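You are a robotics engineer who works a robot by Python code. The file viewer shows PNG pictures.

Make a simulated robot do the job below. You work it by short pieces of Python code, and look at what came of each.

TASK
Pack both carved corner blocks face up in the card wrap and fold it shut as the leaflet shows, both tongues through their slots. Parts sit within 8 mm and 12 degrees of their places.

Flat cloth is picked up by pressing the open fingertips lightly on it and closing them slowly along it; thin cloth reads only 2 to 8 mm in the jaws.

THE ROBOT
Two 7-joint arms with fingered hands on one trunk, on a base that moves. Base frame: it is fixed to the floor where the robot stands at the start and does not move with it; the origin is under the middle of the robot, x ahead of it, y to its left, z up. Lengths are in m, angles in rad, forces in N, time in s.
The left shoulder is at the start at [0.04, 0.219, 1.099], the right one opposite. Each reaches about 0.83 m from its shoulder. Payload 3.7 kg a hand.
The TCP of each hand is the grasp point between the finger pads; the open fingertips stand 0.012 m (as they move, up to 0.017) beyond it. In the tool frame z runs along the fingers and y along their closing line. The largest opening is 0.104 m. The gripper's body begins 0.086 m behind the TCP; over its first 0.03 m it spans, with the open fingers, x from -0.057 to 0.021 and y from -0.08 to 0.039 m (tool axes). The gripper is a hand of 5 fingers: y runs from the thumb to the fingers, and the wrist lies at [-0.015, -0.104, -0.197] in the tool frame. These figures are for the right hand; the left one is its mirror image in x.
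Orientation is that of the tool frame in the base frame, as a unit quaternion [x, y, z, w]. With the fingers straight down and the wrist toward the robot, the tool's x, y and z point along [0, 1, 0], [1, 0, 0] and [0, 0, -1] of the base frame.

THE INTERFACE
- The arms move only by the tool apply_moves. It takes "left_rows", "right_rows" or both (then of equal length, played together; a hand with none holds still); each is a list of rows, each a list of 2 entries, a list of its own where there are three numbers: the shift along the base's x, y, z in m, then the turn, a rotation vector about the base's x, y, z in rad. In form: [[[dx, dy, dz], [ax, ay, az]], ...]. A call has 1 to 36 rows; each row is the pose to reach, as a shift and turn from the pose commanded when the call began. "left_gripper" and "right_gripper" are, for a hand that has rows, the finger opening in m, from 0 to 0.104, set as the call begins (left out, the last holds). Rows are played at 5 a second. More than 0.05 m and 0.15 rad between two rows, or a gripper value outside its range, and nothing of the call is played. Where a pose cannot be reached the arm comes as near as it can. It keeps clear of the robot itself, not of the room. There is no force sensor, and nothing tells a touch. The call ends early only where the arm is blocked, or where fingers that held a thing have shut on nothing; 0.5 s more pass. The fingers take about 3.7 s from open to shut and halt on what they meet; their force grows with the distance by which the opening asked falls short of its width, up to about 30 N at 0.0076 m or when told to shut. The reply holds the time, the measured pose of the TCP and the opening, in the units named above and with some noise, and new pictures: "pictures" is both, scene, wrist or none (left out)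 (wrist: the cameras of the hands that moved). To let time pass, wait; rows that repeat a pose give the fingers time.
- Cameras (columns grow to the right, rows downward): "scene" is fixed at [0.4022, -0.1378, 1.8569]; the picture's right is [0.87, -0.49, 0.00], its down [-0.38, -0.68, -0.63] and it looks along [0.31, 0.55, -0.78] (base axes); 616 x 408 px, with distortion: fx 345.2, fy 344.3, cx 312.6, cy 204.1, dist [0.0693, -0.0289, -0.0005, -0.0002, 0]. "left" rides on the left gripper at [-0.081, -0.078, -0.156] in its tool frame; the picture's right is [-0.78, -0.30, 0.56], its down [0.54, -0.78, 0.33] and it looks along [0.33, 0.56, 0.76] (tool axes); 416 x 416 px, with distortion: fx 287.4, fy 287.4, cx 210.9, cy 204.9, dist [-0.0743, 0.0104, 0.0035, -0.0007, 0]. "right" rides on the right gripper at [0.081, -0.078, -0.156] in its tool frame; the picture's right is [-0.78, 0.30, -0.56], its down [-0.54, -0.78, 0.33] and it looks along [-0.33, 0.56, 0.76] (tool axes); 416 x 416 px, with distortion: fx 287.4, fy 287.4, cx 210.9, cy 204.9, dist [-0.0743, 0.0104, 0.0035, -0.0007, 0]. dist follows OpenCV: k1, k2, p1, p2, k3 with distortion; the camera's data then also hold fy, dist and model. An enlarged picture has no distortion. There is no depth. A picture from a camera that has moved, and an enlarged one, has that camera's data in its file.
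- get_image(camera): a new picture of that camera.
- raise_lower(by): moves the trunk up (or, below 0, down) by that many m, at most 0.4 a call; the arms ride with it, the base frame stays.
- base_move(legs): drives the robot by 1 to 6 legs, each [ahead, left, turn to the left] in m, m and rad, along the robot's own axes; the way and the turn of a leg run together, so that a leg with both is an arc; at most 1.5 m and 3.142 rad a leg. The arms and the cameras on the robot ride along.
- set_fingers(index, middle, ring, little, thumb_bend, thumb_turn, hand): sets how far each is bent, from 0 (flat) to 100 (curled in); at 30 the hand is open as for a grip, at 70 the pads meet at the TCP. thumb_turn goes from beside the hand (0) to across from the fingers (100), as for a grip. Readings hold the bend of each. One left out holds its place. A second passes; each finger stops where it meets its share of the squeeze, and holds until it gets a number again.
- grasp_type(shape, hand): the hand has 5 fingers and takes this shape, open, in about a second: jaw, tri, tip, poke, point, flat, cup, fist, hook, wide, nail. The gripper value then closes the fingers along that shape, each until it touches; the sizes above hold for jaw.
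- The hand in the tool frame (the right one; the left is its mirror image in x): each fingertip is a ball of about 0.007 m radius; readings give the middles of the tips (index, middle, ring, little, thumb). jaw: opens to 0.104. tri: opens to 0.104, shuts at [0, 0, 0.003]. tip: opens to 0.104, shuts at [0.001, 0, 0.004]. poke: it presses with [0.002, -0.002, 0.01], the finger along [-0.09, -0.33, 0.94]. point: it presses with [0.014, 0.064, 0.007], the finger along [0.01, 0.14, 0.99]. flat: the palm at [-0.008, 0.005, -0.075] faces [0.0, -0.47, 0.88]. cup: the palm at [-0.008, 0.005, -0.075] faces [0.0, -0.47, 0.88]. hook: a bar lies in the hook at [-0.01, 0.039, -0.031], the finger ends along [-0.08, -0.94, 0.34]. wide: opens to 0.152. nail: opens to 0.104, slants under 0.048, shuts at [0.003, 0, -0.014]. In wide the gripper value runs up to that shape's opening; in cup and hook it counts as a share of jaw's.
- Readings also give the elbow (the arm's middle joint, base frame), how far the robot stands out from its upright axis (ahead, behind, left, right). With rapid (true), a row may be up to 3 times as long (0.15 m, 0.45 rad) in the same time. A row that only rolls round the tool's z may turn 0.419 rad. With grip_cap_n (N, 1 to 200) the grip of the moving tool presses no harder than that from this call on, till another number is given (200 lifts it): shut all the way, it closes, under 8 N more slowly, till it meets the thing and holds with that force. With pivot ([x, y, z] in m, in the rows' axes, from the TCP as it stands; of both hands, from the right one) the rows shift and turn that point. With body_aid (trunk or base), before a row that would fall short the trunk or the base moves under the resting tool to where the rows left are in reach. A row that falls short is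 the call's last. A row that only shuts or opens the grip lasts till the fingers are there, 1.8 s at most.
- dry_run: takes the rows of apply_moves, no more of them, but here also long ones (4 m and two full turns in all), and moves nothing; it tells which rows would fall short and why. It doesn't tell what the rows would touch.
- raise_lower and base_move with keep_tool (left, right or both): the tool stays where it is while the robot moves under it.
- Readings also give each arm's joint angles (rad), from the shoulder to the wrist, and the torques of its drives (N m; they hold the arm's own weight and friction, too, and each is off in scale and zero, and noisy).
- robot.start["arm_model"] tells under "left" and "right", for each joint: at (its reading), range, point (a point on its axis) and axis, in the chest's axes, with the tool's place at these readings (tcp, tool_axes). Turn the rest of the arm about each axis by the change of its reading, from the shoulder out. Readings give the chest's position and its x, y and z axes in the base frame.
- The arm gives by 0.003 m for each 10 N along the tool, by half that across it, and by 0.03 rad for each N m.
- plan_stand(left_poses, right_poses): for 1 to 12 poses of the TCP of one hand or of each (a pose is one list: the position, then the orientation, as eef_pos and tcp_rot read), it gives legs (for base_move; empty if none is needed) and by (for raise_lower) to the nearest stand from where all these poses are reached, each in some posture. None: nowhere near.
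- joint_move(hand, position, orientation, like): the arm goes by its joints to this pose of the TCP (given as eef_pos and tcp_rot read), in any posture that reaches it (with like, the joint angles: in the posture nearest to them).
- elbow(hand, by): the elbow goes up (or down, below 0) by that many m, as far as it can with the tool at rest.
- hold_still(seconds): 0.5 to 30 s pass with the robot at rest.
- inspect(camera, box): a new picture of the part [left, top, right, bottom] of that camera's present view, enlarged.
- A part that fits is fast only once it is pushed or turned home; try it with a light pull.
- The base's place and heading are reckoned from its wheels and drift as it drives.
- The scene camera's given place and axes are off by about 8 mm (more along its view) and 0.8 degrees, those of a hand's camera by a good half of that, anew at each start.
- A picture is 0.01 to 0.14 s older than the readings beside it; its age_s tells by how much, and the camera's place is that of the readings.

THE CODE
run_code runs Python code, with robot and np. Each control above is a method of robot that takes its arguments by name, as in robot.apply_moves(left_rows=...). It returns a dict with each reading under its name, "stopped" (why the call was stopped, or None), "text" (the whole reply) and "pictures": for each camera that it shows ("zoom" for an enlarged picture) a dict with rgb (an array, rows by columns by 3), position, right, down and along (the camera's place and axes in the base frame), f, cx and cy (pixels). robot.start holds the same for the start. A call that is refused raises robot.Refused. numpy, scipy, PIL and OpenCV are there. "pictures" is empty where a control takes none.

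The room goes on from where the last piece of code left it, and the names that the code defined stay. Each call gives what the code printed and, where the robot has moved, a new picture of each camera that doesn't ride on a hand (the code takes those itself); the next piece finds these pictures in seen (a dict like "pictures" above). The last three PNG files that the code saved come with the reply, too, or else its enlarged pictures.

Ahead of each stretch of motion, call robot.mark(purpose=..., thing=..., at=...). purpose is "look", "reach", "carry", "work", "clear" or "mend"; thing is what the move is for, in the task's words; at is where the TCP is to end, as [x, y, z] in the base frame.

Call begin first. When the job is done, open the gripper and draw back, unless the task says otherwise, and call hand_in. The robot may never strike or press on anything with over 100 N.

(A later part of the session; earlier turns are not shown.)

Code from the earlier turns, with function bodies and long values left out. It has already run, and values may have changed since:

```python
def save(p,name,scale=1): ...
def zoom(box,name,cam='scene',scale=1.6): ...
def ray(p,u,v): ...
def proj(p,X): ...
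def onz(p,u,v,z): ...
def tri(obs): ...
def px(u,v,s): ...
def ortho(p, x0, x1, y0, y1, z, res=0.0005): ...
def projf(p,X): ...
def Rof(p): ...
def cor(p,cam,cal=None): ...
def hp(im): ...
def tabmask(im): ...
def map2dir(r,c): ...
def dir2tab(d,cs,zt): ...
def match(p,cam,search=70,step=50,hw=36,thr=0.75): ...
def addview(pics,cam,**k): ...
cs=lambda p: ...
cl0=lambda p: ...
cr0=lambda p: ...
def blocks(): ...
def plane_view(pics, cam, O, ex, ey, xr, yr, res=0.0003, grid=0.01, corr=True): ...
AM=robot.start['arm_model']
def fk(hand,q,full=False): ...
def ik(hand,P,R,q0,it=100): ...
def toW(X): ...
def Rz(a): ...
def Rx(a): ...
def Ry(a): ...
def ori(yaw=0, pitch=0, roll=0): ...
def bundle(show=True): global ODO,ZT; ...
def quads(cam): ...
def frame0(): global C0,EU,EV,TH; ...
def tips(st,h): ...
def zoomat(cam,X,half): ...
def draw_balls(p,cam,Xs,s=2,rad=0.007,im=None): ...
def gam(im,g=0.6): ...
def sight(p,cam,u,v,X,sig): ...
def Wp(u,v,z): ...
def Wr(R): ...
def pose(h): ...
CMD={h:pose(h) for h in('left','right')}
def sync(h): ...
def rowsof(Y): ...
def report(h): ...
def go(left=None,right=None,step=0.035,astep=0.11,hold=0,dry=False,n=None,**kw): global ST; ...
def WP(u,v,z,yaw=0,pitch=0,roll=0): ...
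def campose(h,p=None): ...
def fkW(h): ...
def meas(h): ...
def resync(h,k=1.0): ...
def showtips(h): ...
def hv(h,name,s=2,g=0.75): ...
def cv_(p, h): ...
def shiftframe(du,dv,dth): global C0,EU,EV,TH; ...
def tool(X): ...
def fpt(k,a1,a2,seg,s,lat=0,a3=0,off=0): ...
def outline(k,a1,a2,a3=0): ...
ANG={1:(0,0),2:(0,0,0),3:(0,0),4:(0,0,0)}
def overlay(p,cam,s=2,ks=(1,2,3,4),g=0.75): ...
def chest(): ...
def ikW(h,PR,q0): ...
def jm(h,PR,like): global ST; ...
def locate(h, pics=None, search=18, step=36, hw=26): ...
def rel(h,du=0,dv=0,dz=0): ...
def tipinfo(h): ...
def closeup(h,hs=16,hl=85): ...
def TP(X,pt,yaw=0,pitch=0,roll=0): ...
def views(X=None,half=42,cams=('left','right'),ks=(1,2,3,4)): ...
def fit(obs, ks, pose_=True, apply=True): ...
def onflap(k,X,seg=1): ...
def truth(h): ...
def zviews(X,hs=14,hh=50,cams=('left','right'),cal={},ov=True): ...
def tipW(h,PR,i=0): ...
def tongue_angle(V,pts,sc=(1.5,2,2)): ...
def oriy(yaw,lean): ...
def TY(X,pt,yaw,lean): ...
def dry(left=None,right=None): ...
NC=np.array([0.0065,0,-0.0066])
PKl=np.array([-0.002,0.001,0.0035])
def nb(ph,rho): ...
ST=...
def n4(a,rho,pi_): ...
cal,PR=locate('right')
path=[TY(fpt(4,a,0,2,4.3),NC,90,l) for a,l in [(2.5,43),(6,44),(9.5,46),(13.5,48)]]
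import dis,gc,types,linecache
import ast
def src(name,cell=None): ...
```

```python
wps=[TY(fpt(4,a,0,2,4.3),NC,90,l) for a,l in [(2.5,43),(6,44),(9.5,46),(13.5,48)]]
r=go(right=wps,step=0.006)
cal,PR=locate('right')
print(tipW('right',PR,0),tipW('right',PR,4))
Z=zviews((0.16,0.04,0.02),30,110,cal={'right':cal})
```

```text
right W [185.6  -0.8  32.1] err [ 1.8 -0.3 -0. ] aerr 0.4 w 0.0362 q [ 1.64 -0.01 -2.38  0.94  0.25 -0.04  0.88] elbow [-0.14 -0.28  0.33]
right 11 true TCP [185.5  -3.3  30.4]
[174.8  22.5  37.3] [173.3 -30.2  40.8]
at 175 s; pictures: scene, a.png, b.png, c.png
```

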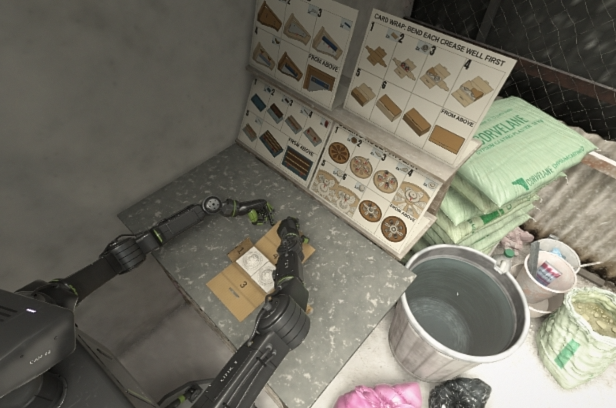

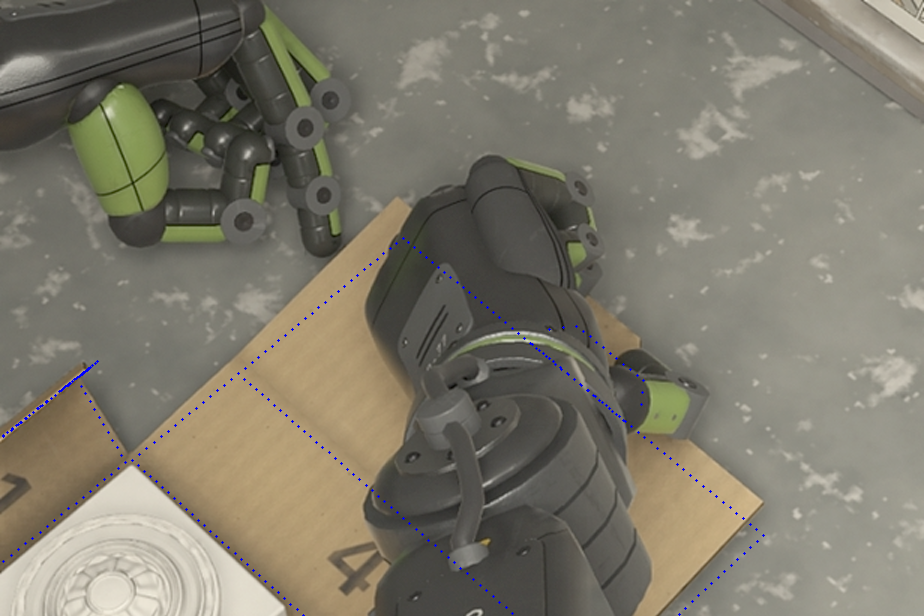

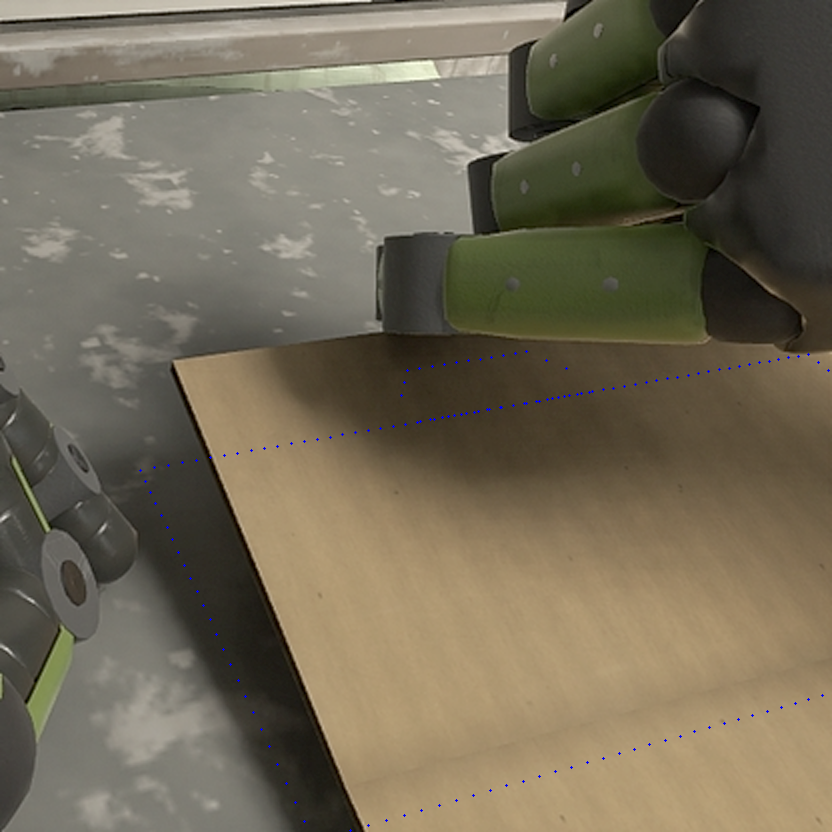

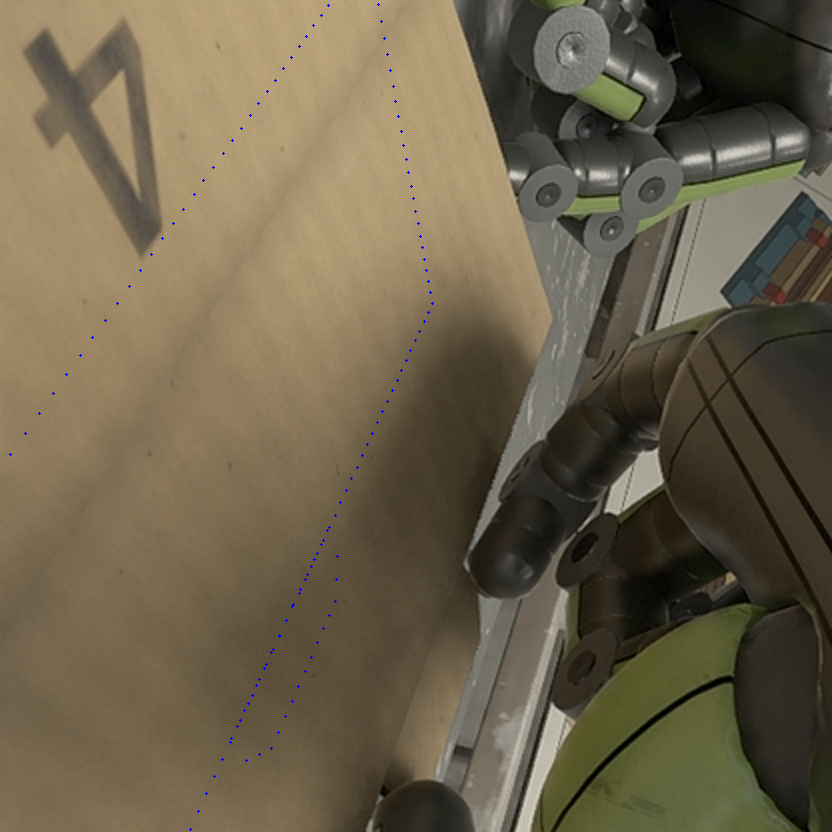

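```python
calL,PRl=locate('left')
qs=cor(Z['scene'],'scene'); ql=cor(Z['left'],'left',calL); qr=cor(Z['right'],'right',cal)
ANG[4]=(12,2,0)
x=fit([(qs,1.5,398,198,4,1,78.2,88.4,1.1),(qs,1.5,763,501,4,1,78.2,-88.4,1.1),(ql,2,174,361,4,1,78.2,88.4,1.1),(qr,2,552,320,4,1,78.2,88.4,1.1),(ql,2,338,790,4,1,0,88.4,1.1),(qs,1.5,128,457,4,0,0,88.4,1.1)],[4],pose_=True,apply=False)
print(tipW('left',PRl,0),[tipW('left',PRl,i) for i in range(1,5)])
print(ST['left_fingertips'],PKl)
```

```text
left 75 true TCP [155.7 108.9   8.6]
shift [ 0.69  0.43 -0.73] {4: [12.8, 0.7, 0.0]} res mm [0.7 1.3 0.3 0.6 0.5 2.6]
[148.8 105.9   9.2] [array([144.6, 147.2,  34.2]), array([142.7, 165.2,  28.4]), array([140.8, 178. ,  24.3]), array([144.2, 133. ,  39.7])]
[[-0.0037, -0.0066, 0.0003], [0.0088, -0.0034, -0.0464], [0.0255, -0.0062, -0.0551], [0.0373, -0.0087, -0.0614], [-0.0052, -0.0028, -0.0406]] [-0.002   0.001   0.0035]
at 175 s; pictures: 853_zoom.png, 854_zoom.png, 855_zoom.png
```

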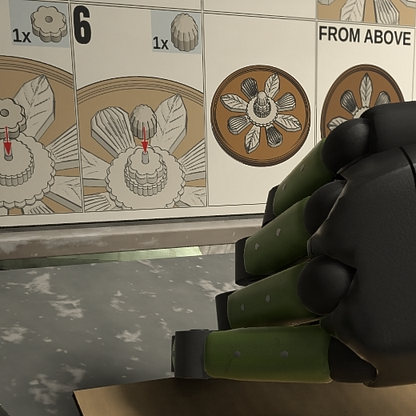

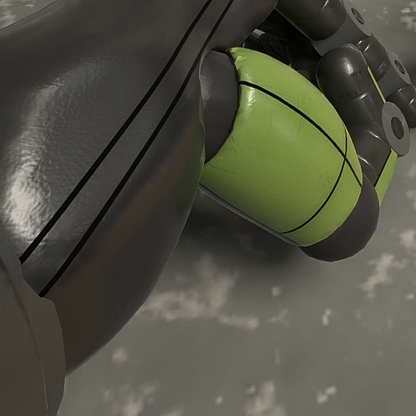

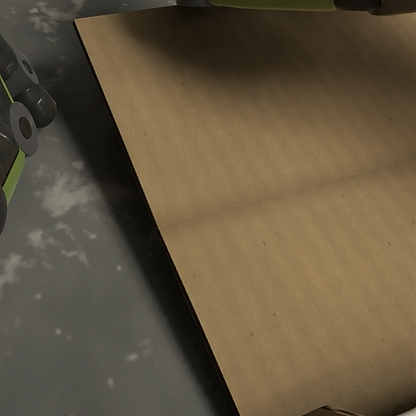

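```python
def tp(h,i=0): return np.array(ST[h+'_fingertips'][i])
ANG[4]=(12.8,0.7,0)
pk=tp('left')
robot.mark(purpose='work',thing='flap 4',at=list(TY(fpt(4,32,0,2,4.3),NC,90,58)[0]))
r=go(left=[TP([0.156,0.094,0.0098],pk,-12,20,-42),TP([0.158,0.0835,0.0105],pk,-12,20,-42)],step=0.012)
L=[TP(fpt(4,a,0,1,60,lat,0,off),pk,-12,p,ro) for a,lat,off,p,ro in [(22,82,-15.5,13,-46),(32,81,-14,7,-51)]]
Rr=[TY(fpt(4,a,0,2,4.0),NC,90,l) for a,l in [(22,53),(32,59)]]
r=go(left=L,right=Rr,step=0.008)
ANG[4]=(31,2,0)
Z=zviews((0.13,0.04,0.05),36,130)
```

```text
left W [166.2  87.5   9.9] err [1.  1.2 0. ] aerr 0.4 w 0.0 q [ 0.87  0.4  -0.67  0.87  1.63 -0.63 -0.2 ] elbow [-0.27  0.24  0.14]
left W [156.2  81.4  46. ] err [ 2.7 -0.7  1.5] aerr 0.4 w 0.0 q [ 1.05  0.34 -0.64  0.58  1.75 -1.   -0.26] elbow [-0.23  0.23  0.18]
right W [168.2  -1.3  72.5] err [ 1.4 -0.9  0. ] aerr 0.3 w 0.0363 q [ 1.66  0.12 -2.21  1.23  0.03 -0.35  0.82] elbow [-0.13 -0.32  0.34]
at 179 s; pictures: scene, a.png, b.png, c.png
```

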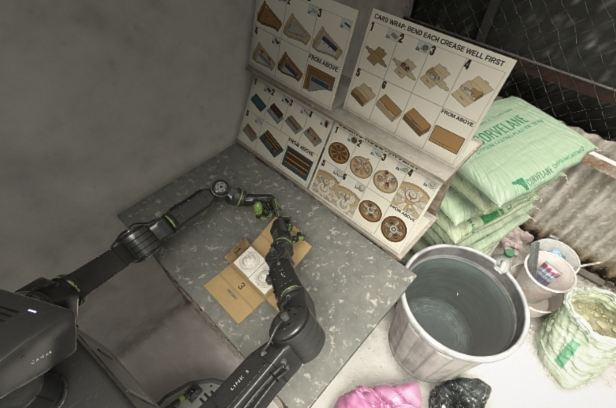

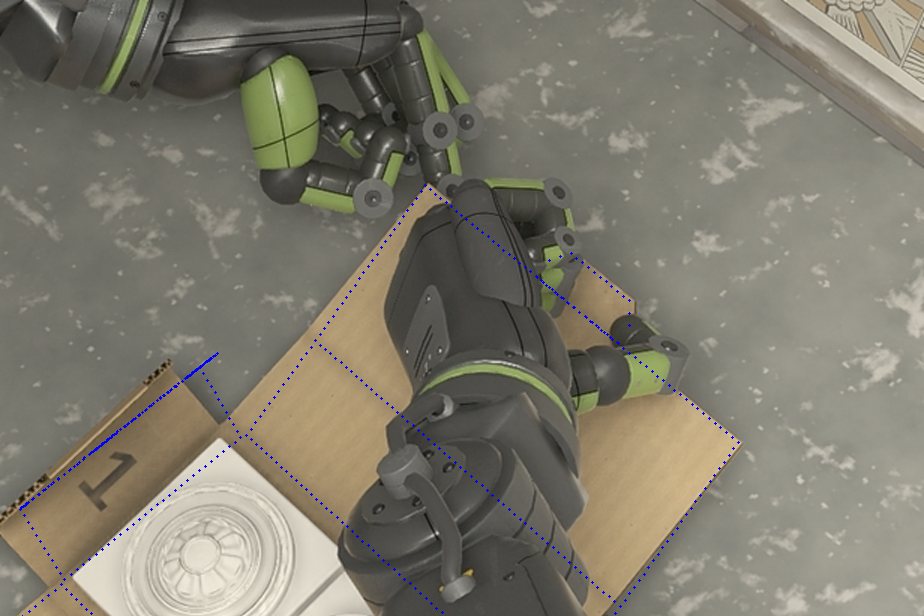

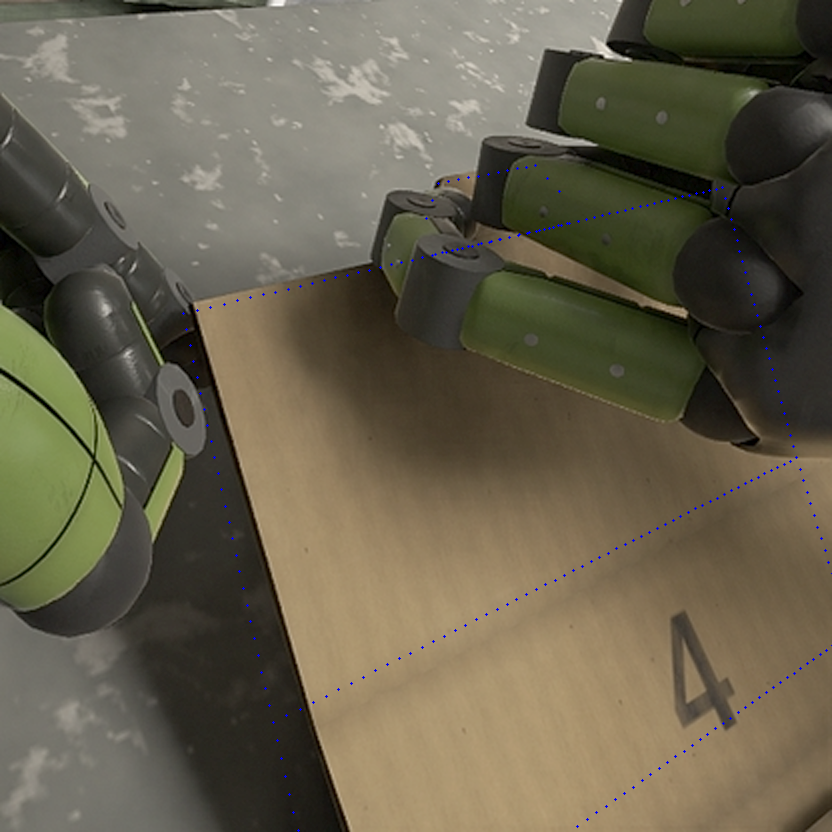

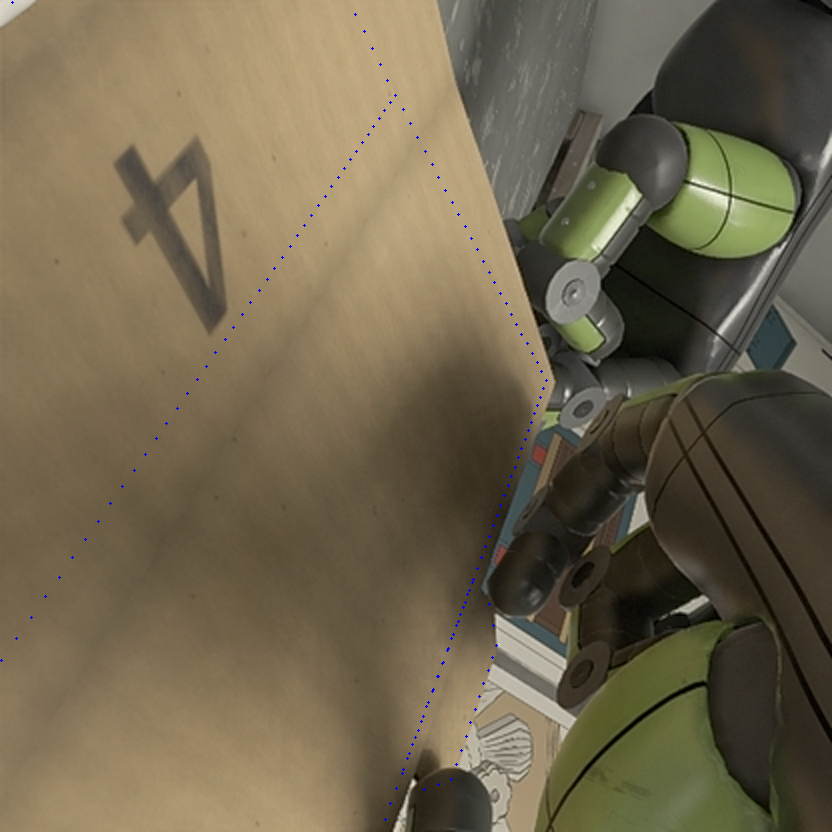

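```python
V=views((0.03,0.0,0.03),48)
calL,PRl=locate('left')
qs=cor(Z['scene'],'scene'); ql=cor(Z['left'],'left',calL); qr=cor(Z['right'],'right')
for nm,o in [('corner',[(qs,*px(429,183,1.5)),(ql,*px(195,303,2)),(qr,*px(555,382,2))]),('crease',[(qs,*px(311,326,1.5)),(ql,*px(313,729,2)),(qr,*px(455,85,2))])]:
    X,e=tri(o); print(nm,(toW(X)*1000).round(1),e)
print(tipW('left',PRl,0))
```

```text
left 103 true TCP [155.8  82.4  45.5]
corner [154.9  87.7  70.7] [0.0011, 0.0001, 0.001]
crease [85.5 88.6 38.4] [0.0024, 0.0011, 0.0013]
[156.8  78.7  45.5]
at 179 s; pictures: a.png, b.png, c.png
```

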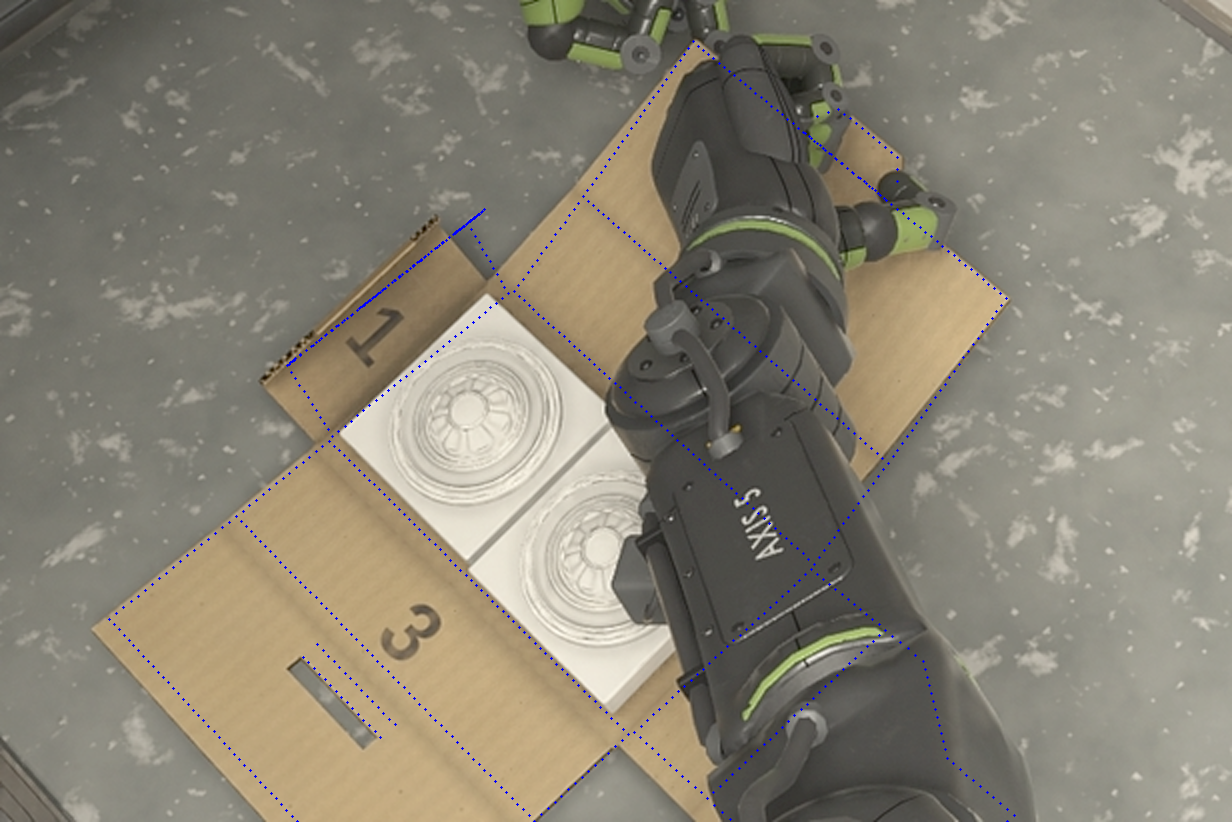

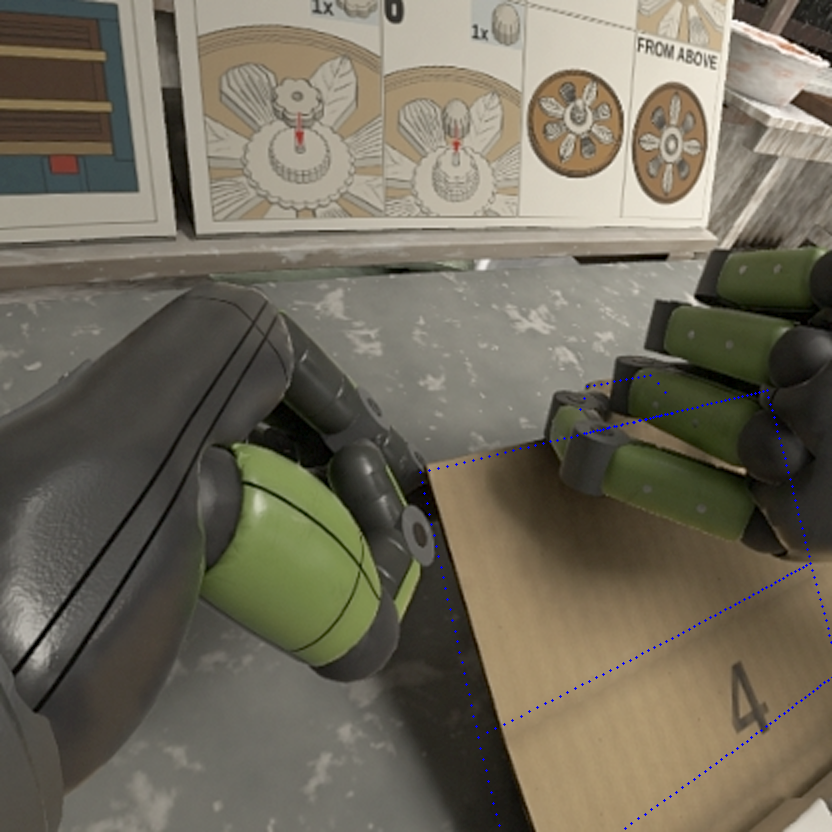

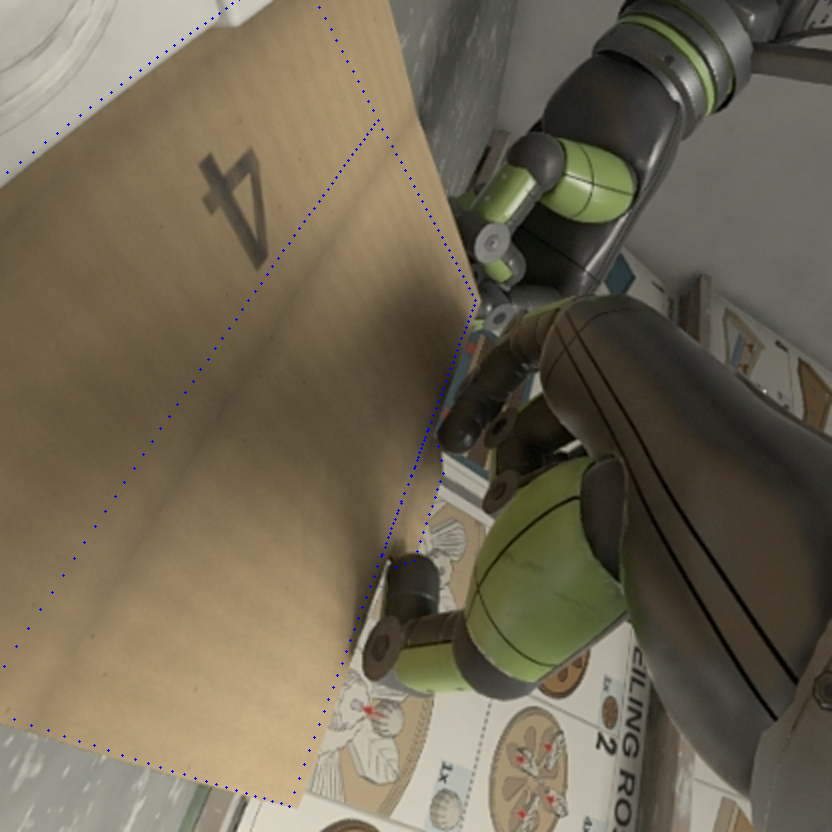

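```python
print(AM['left']['range'],AM['right']['range'])
pk=tp('left')
dry(left=[TP([0.1435,0.078,0.0525],pk,-20,5,-68),TP([0.135,0.078,0.046],pk,-20,5,-62)])
dry(right=[TY([0.150,0,0.090],NC,90,55),TY([0.069,0,0.045],NC,90,35),TY([0.076,0,0.001],NC,90,35)])
for P in [TP([0.1435,0.078,0.0525],pk,-20,5,-68),TP([0.135,0.078,0.046],pk,-20,5,-62),TP([0.185,0.016,0.010],pk,-20,15,-42),TP([0.165,0.012,0.012],pk,-20,15,-35)]:
    print(ikW('left',P,ST['left_joint angles']))
for P in [TY([0.076,0,0.001],NC,90,35),TY([0.076,0,0.001],NC,90,25),TY([0.15,-0.05,0.001],NC,90,40)]:
    print(ikW('right',P,ST['right_joint angles']))
```

```text
[[-1.15192, 2.96706], [-0.40143, 2.56563], [-2.56563, 2.56563], [0.03491, 2.51327], [-2.86234, 2.86234], [-2.00713, 2.00713], [-3.00197, 3.00197]] [[-1.15192, 2.96706], [-0.40143, 2.56563], [-2.56563, 2.56563], [0.03491, 2.51327], [-2.86234, 2.86234], [-2.00713, 2.00713], [-3.00197, 3.00197]]
left hand would fall short: row 1, 2 (row 1: the arm is stretched; short by 0.007 m and 0.227 rad; the last pose is in reach with the trunk moved by -0.1 m; with body_aid the robot looks for a place from which the rows are in reach)
every row is in reach
(array([ 1.213 ,  0.1988, -0.4006,  0.0349,  1.8088, -1.3617, -0.5442]), np.float64(0.036154612230021387))
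(array([ 1.2256,  0.1978, -0.3858,  0.0349,  1.7205, -1.3236, -0.5861]), np.float64(0.020737490650062706))
(array([ 1.1346,  0.0859, -0.4195,  0.2442,  1.5571, -0.888 , -0.6116]), np.float64(3.6420642686672225e-09))
(array([ 0.9676,  0.2578, -0.688 ,  0.7786,  1.4735, -0.7783, -0.2332]), np.float64(3.112016756339475e-16))
(array([ 1.4544,  0.2229, -1.9004,  1.3026,  1.0072, -0.4142, -0.1731]), np.float64(2.7651747600443245e-16))
(array([ 1.7529, -0.0158, -2.4791,  1.1603, -0.2652,  0.1458,  1.7554]), np.float64(2.63599239776304e-16))
(array([ 1.6487,  0.1099, -2.4001,  1.0687,  0.1451,  0.0279,  1.0063]), np.float64(3.4588354389568586e-16))
at 179 s; pictures: scene
```

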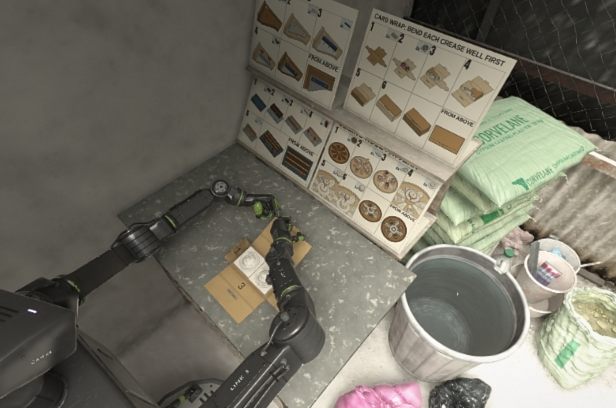

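```python
def ontool(q,u,v,PR,x):
    o,d=ray(q,u,v); o=PR[1].T@(o-PR[0]); d=PR[1].T@d; return ((o+d*(x-o[0])/d[0])*1000).round(1)
for nm,(u,v),x in [('iMCP',(405,20),-0.012),('iPIP',(440,130),-0.016),('iDIP',(452,188),-0.014),('mPIP',(466,122),0.001),('tIP',(373,198),-0.012),('tMCP',(283,183),-0.003),('tbase',(270,70),-0.005),('palm',(170,30),-0.005)]:
    print(nm,ontool(qs,*px(u,v,1.5),PRl,x))
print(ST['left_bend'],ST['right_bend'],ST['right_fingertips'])
for o in [(-5,20,-68),(0,15,-68),(0,20,-70),(-5,15,-62),(5,10,-68)]:
    P=TP([0.1435,0.078,0.0525],pk,*o); print(o,ikW('left',P,ST['left_joint angles']),(ori(*o)@np.array([-0.09,0.42,-0.9])).round(2))
print(src('oriy'))
```

```text
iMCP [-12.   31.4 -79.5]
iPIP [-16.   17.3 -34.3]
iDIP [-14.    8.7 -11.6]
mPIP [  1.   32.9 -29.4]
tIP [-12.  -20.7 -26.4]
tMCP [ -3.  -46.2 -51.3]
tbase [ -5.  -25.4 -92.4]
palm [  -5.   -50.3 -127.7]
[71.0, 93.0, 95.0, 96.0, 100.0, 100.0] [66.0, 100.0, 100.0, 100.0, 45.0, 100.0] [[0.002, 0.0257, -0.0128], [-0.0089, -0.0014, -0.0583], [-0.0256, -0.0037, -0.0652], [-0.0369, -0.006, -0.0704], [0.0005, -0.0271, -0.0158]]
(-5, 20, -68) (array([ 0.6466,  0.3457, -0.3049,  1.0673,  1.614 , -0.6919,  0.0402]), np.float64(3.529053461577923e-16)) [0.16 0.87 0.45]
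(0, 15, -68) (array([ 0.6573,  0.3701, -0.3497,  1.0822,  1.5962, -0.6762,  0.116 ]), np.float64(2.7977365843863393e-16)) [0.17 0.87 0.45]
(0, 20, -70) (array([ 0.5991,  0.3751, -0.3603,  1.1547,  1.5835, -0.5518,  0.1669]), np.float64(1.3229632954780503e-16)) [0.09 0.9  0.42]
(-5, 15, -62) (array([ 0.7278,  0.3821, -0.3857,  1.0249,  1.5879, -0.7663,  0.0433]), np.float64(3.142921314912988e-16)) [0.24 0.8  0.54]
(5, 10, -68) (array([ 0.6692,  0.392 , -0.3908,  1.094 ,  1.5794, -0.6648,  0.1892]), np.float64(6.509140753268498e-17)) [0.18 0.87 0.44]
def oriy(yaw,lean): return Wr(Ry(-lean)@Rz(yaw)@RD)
at 179 s; pictures: none, as the robot has not moved
```

```python
P=TP([0.143,0.078,0.0525],pk,0,9,-71)
robot.mark(purpose='work',thing='flap 4',at=list(P[0]))
r=go(left=[P],step=0.01)
P=TY([0.072,0,0.052],NC,90,38)
robot.mark(purpose='reach',thing='wall of flap 4',at=list(P[0]))
r=go(right=[CMD['right']],hold=2,right_gripper=0.045)
Z=zviews((0.13,0.04,0.05),40,130)
```

```text
left W [141.6  81.4  52.9] err [0.3 0.4 1.5] aerr 0.5 w 0.0 q [ 0.77  0.42 -0.52  0.92  1.9  -0.75 -0.03] elbow [-0.29  0.25  0.12]
right W [168.   -1.2  72.7] err [ 1.1 -0.9  0.2] aerr 0.2 w 0.0434 q [ 1.66  0.12 -2.21  1.23  0.03 -0.35  0.82] elbow [-0.13 -0.32  0.34]
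at 182 s; pictures: scene, a.png, b.png, c.png
```

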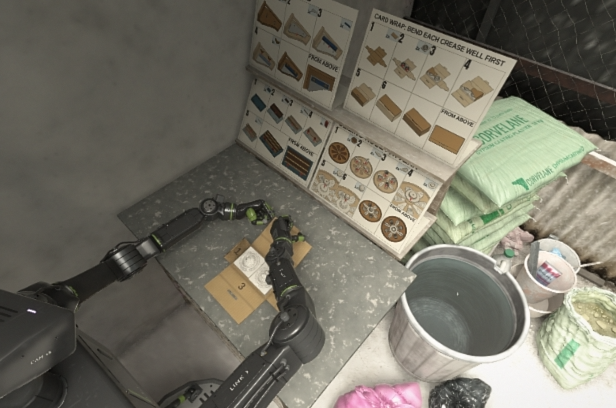

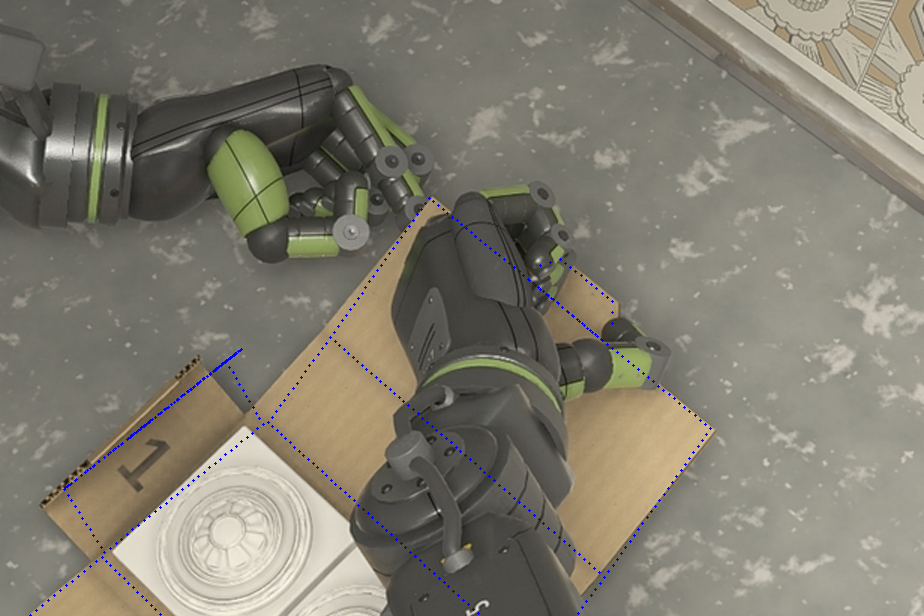

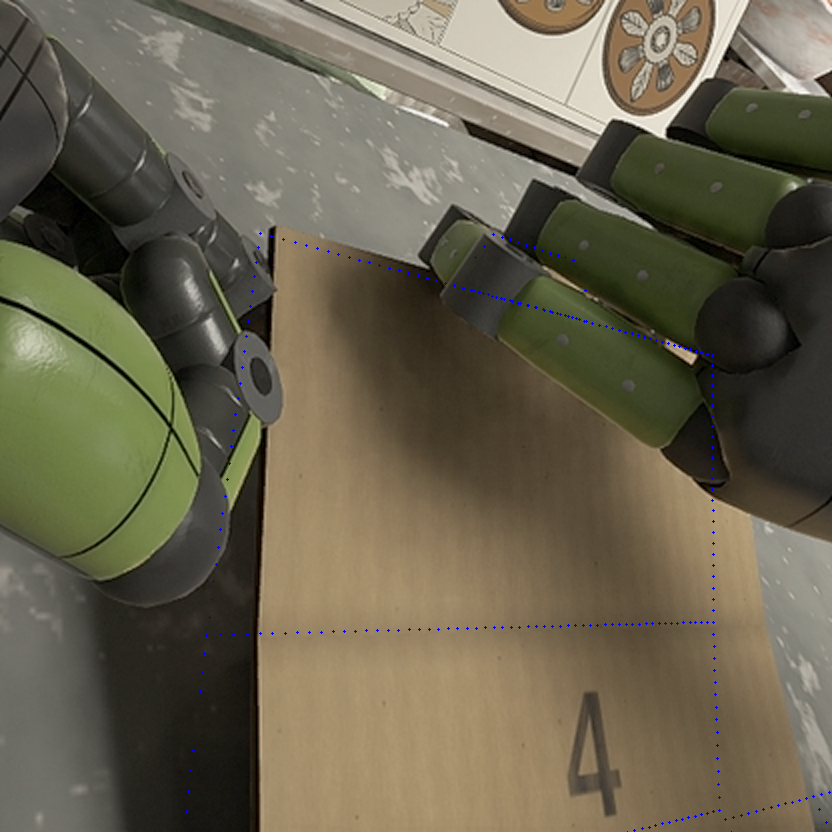

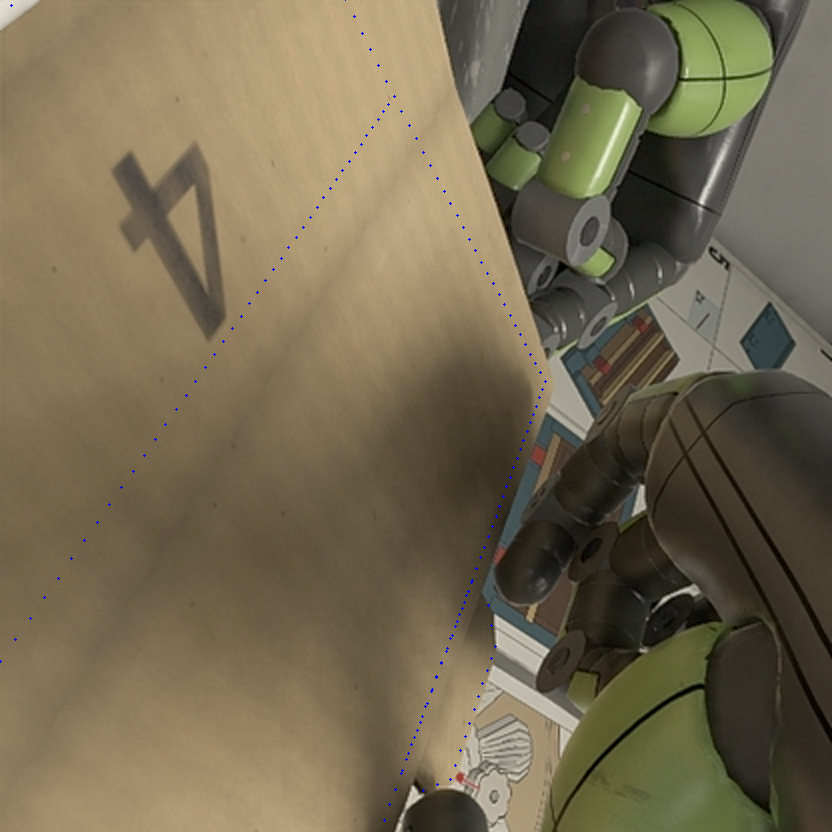

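```python
c0=fpt(4,32,0,2,4.0)
wps=[TY(c0+[-0.001,-0.003,0.002],NC,90,59),TY(c0+[-0.008,-0.003,0.016],NC,90,58),TY([0.115,-0.002,0.073],NC,90,50),TY([0.069,0,0.045],NC,90,38)]
r=go(right=wps,step=0.018,astep=0.07)
cal,PR=locate('right')
print(tipW('right',PR,0),tipW('right',PR,4))
V=views((0.06,0.0,0.03),48)
```

```text
right W [78.5 -1.  45.5] err [ 0.6 -0.8  1.7] aerr 0.3 w 0.0434 q [ 1.7   0.19 -2.15  1.45  0.78 -0.34  0.3 ] elbow [-0.13 -0.34  0.35]
few matches 9
[69.3 27.7 52.2] [ 69.  -32.6  52.4]
at 184 s; pictures: scene, a.png, b.png, c.png
```

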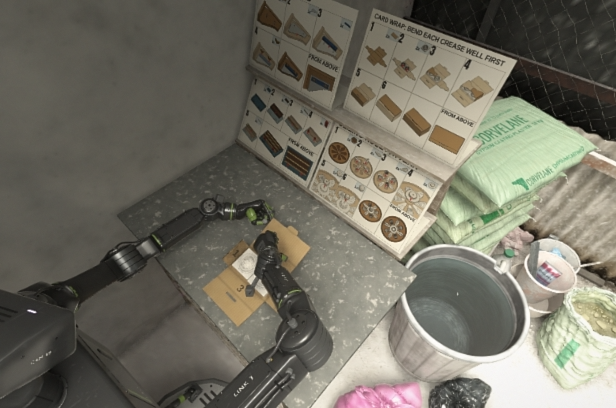

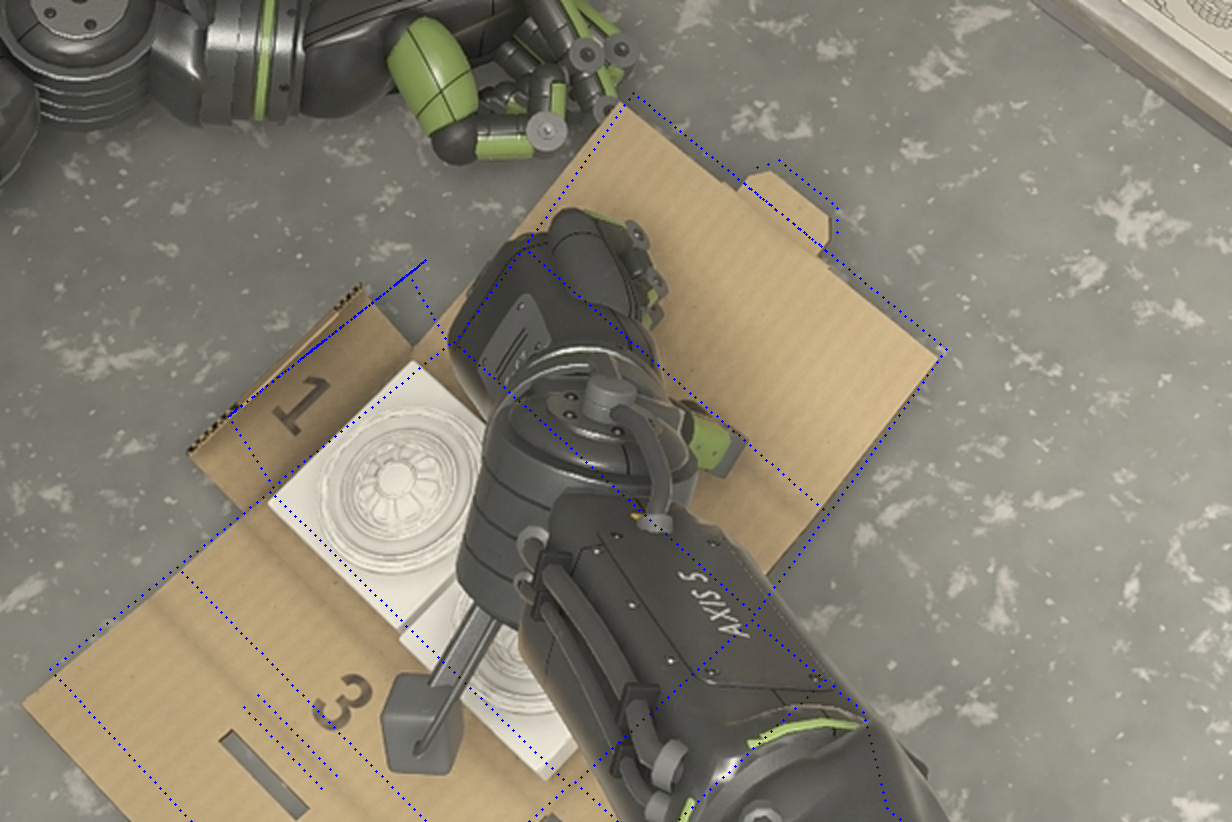

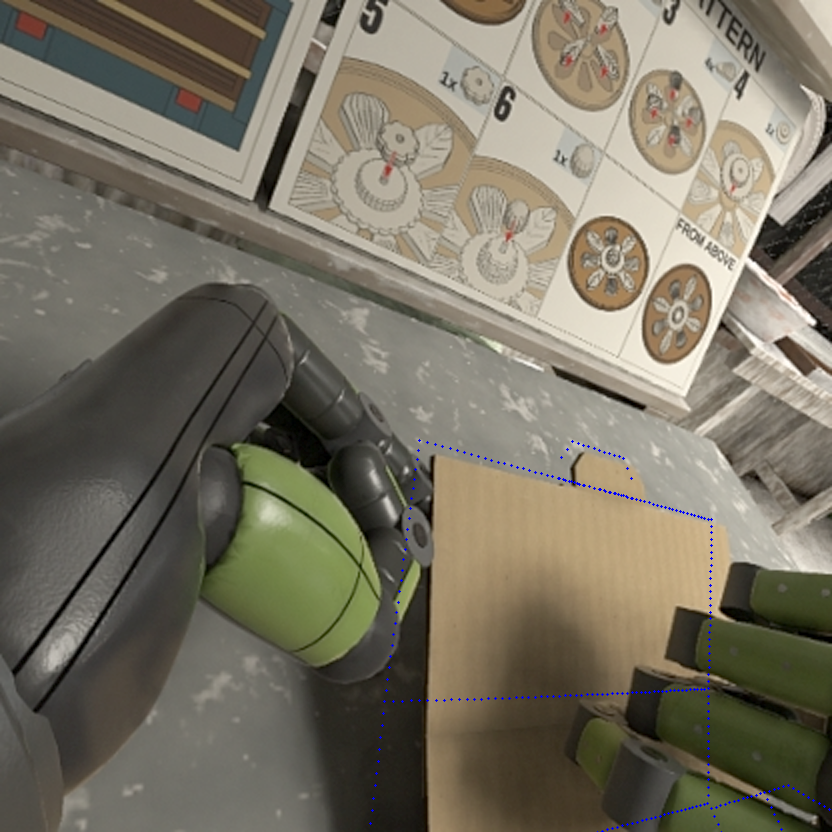

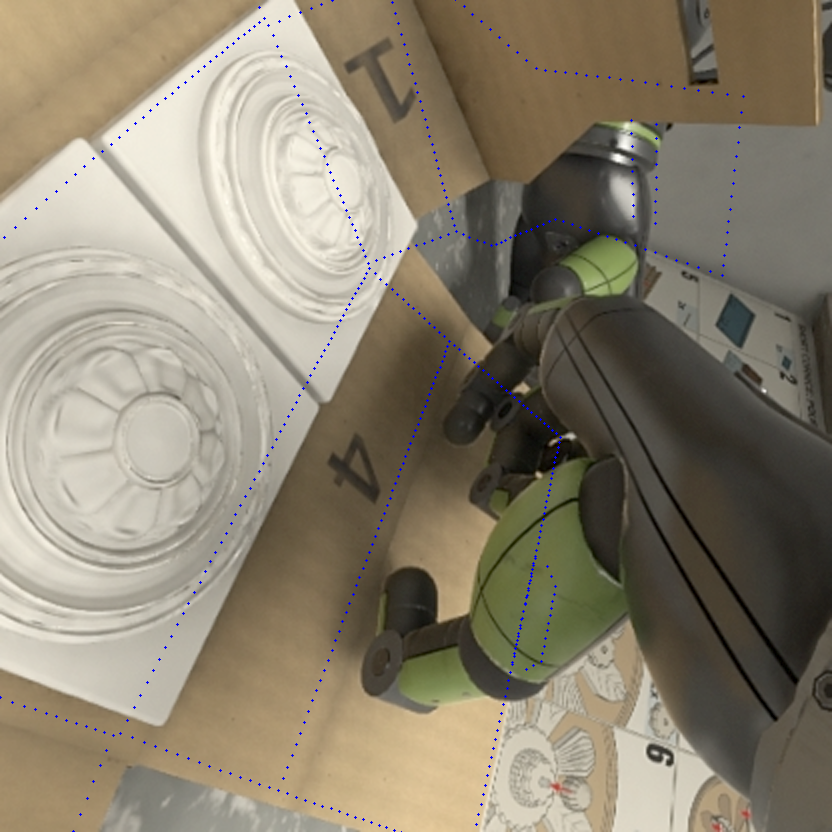

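```python
P=TY([0.079,0,0.0003],NC,90,34)
robot.mark(purpose='work',thing='outer crease of flap 4',at=list(P[0]))
r=go(right=[TY([0.068,0,0.031],NC,90,37),TY([0.074,0,0.016],NC,90,35),P],left=[TP([0.142,0.0775,0.0525],pk,0,9,-70),TP([0.137,0.0775,0.051],pk,0,9,-68),TP([0.130,0.0775,0.050],pk,0,9,-66)],step=0.007)
calL,PRl=locate('left'); print(tipW('left',PRl,0))
ANG[4]=(0,60,0)
V=views((0.04,0.0,0.03),48)
```

```text
left W [127.3  80.7  49.9] err [-0.8 -0.3  0.8] aerr 0.4 w 0.0 q [ 0.74  0.49 -0.58  1.06  1.81 -0.69  0.08] elbow [-0.3   0.27  0.12]
right W [87.6 -2.3  2.9] err [ 0.2 -2.3  4.5] aerr 0.2 w 0.0447 q [ 1.56  0.18 -2.08  1.29  1.09 -0.3  -0.08] elbow [-0.13 -0.34  0.31]
left 255 true TCP [126.8  80.7  49.9]
[131.3  77.1  50.4]
at 186 s; pictures: scene, a.png, b.png, c.png
```

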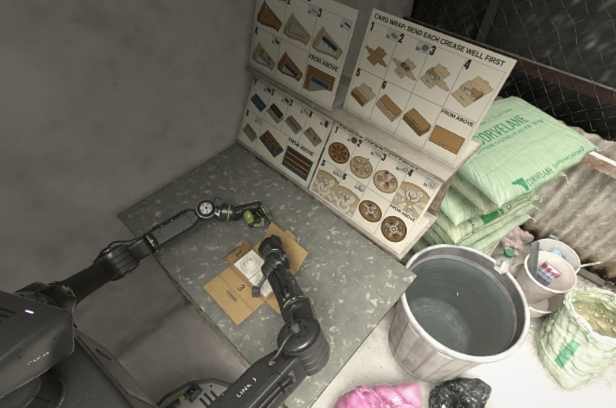

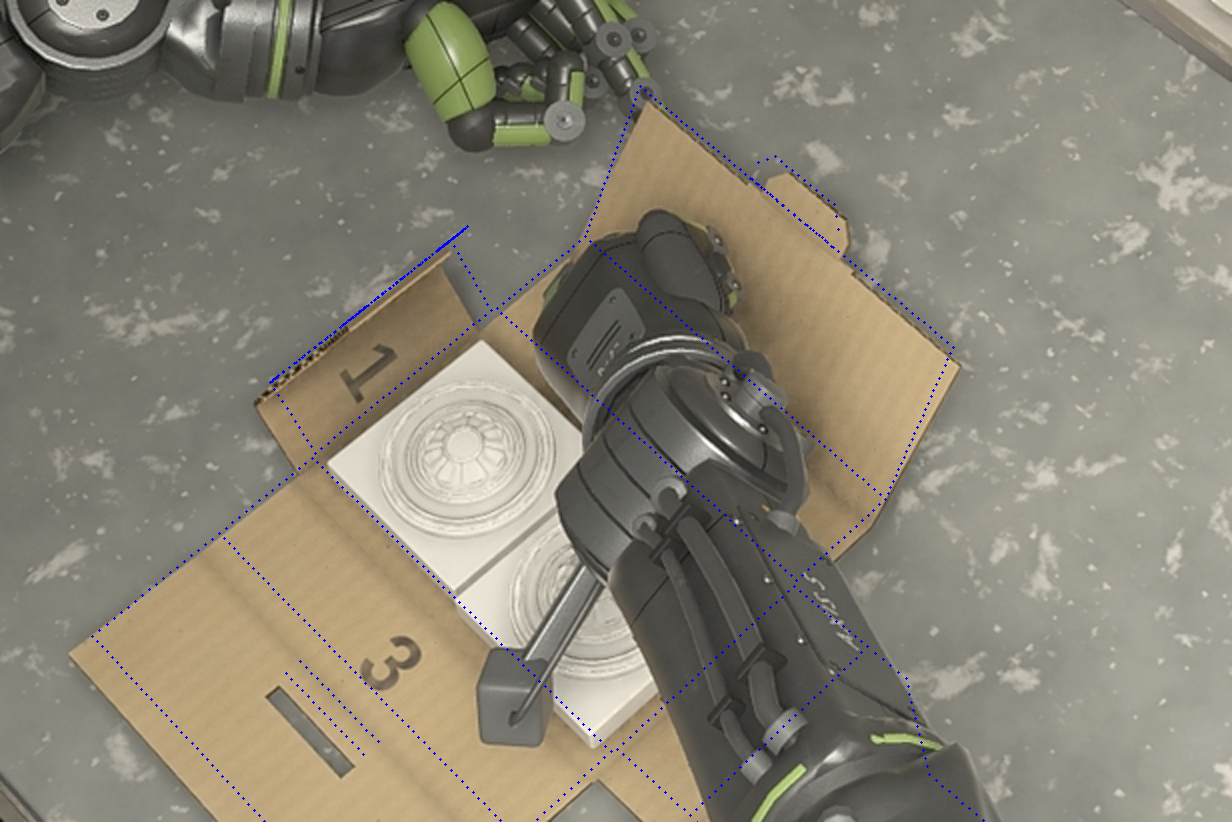

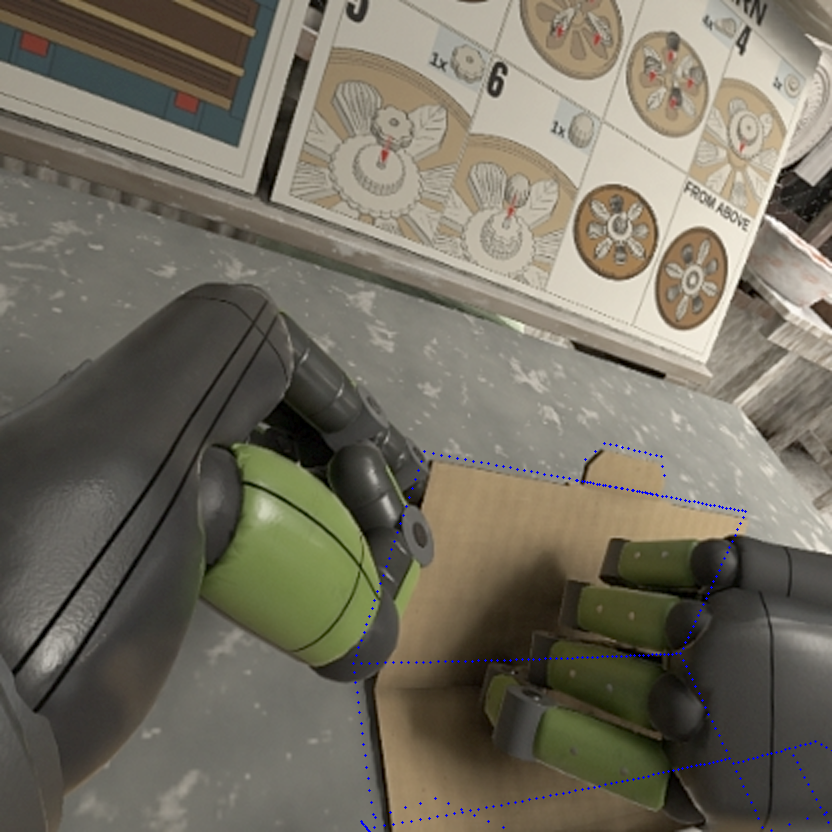

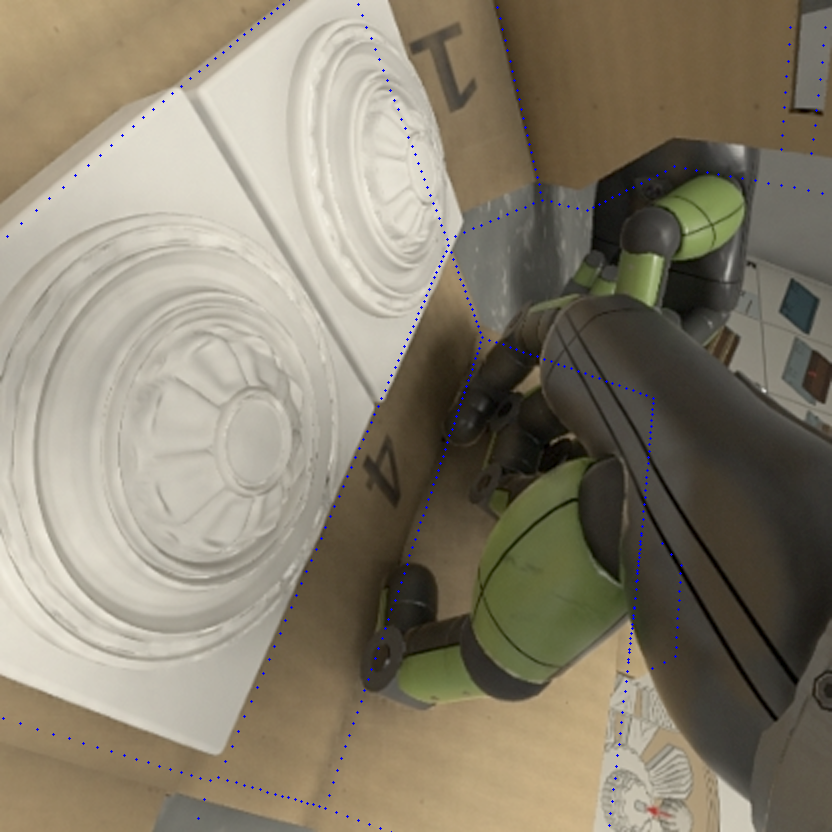

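```python
qs=cor(V['scene'],'scene'); ql=cor(V['left'],'left',calL)
x=fit([(qs,2,69,657,3,1,59.4,-88.4,1.1),(qs,2,651,102,4,1,78.2,88.4,1.1),(qs,2,961,367,4,1,78.2,-88.4,1.1),(ql,2,433,461,4,1,78.2,88.4,1.1),(qs,2,277,686,3,1,11.5,-23,1.1),(qs,2,355,768,3,1,11.5,23,1.1),(qs,2,598,780,3,0,0,88.4,1.1),(qs,2,874,524,4,1,0,-88.4,1.1)],[4])
wps=[TP(fpt(4,0,a,1,62,lat,0,off),pk,0,p,ro) for a,lat,off,p,ro in [(42,80,-11,11,-60),(30,81,-13,14,-52),(22,84,-15.5,18,-44)]]
print([(toW(w[0]+w[1]@pk)*1000).round(1) for w in wps])
wps[-1]=TP([0.162,0.085,0.0115],pk,0,18,-44)
wps+=[TP([0.185,0.085,0.0115],pk,-3,18,-42),TP([0.196,0.060,0.0115],pk,-8,18,-42)]
robot.mark(purpose='reach',thing='tongue of flap 4',at=list(wps[-1][0]))
dry(left=wps)
r=go(left=wps,step=0.013)
calL,PRl=locate('left'); print(tipW('left',PRl,0))
ANG[4]=(0,22,0)
Z=zviews((0.15,0.02,0.02),34,130,cal={'left':calL})
```

```text
shift [-11.55  -4.35  -0.6 ] {4: [2.6, 47.0, 0.0]} res mm [1.3 0.2 0.4 0.2 1.5 1.  2.1 1.7]
frame [0.5089 0.3952 0.8385] 14.971009138088213
[array([149.2,  80. ,  34.5]), array([156. ,  81. ,  20.9]), array([159.1,  84. ,  10.1])]
every row is in reach
left W [196.1  63.9  13.5] err [1.7 1.  1.7] aerr 0.3 w 0.0 q [ 0.94  0.35 -0.78  0.83  1.58 -0.56 -0.06] elbow [-0.24  0.23  0.15]
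left 126 true TCP [194.6  63.8  12.3]
[194.4  59.6  12.6]
at 189 s; pictures: scene, a.png, b.png, c.png
```

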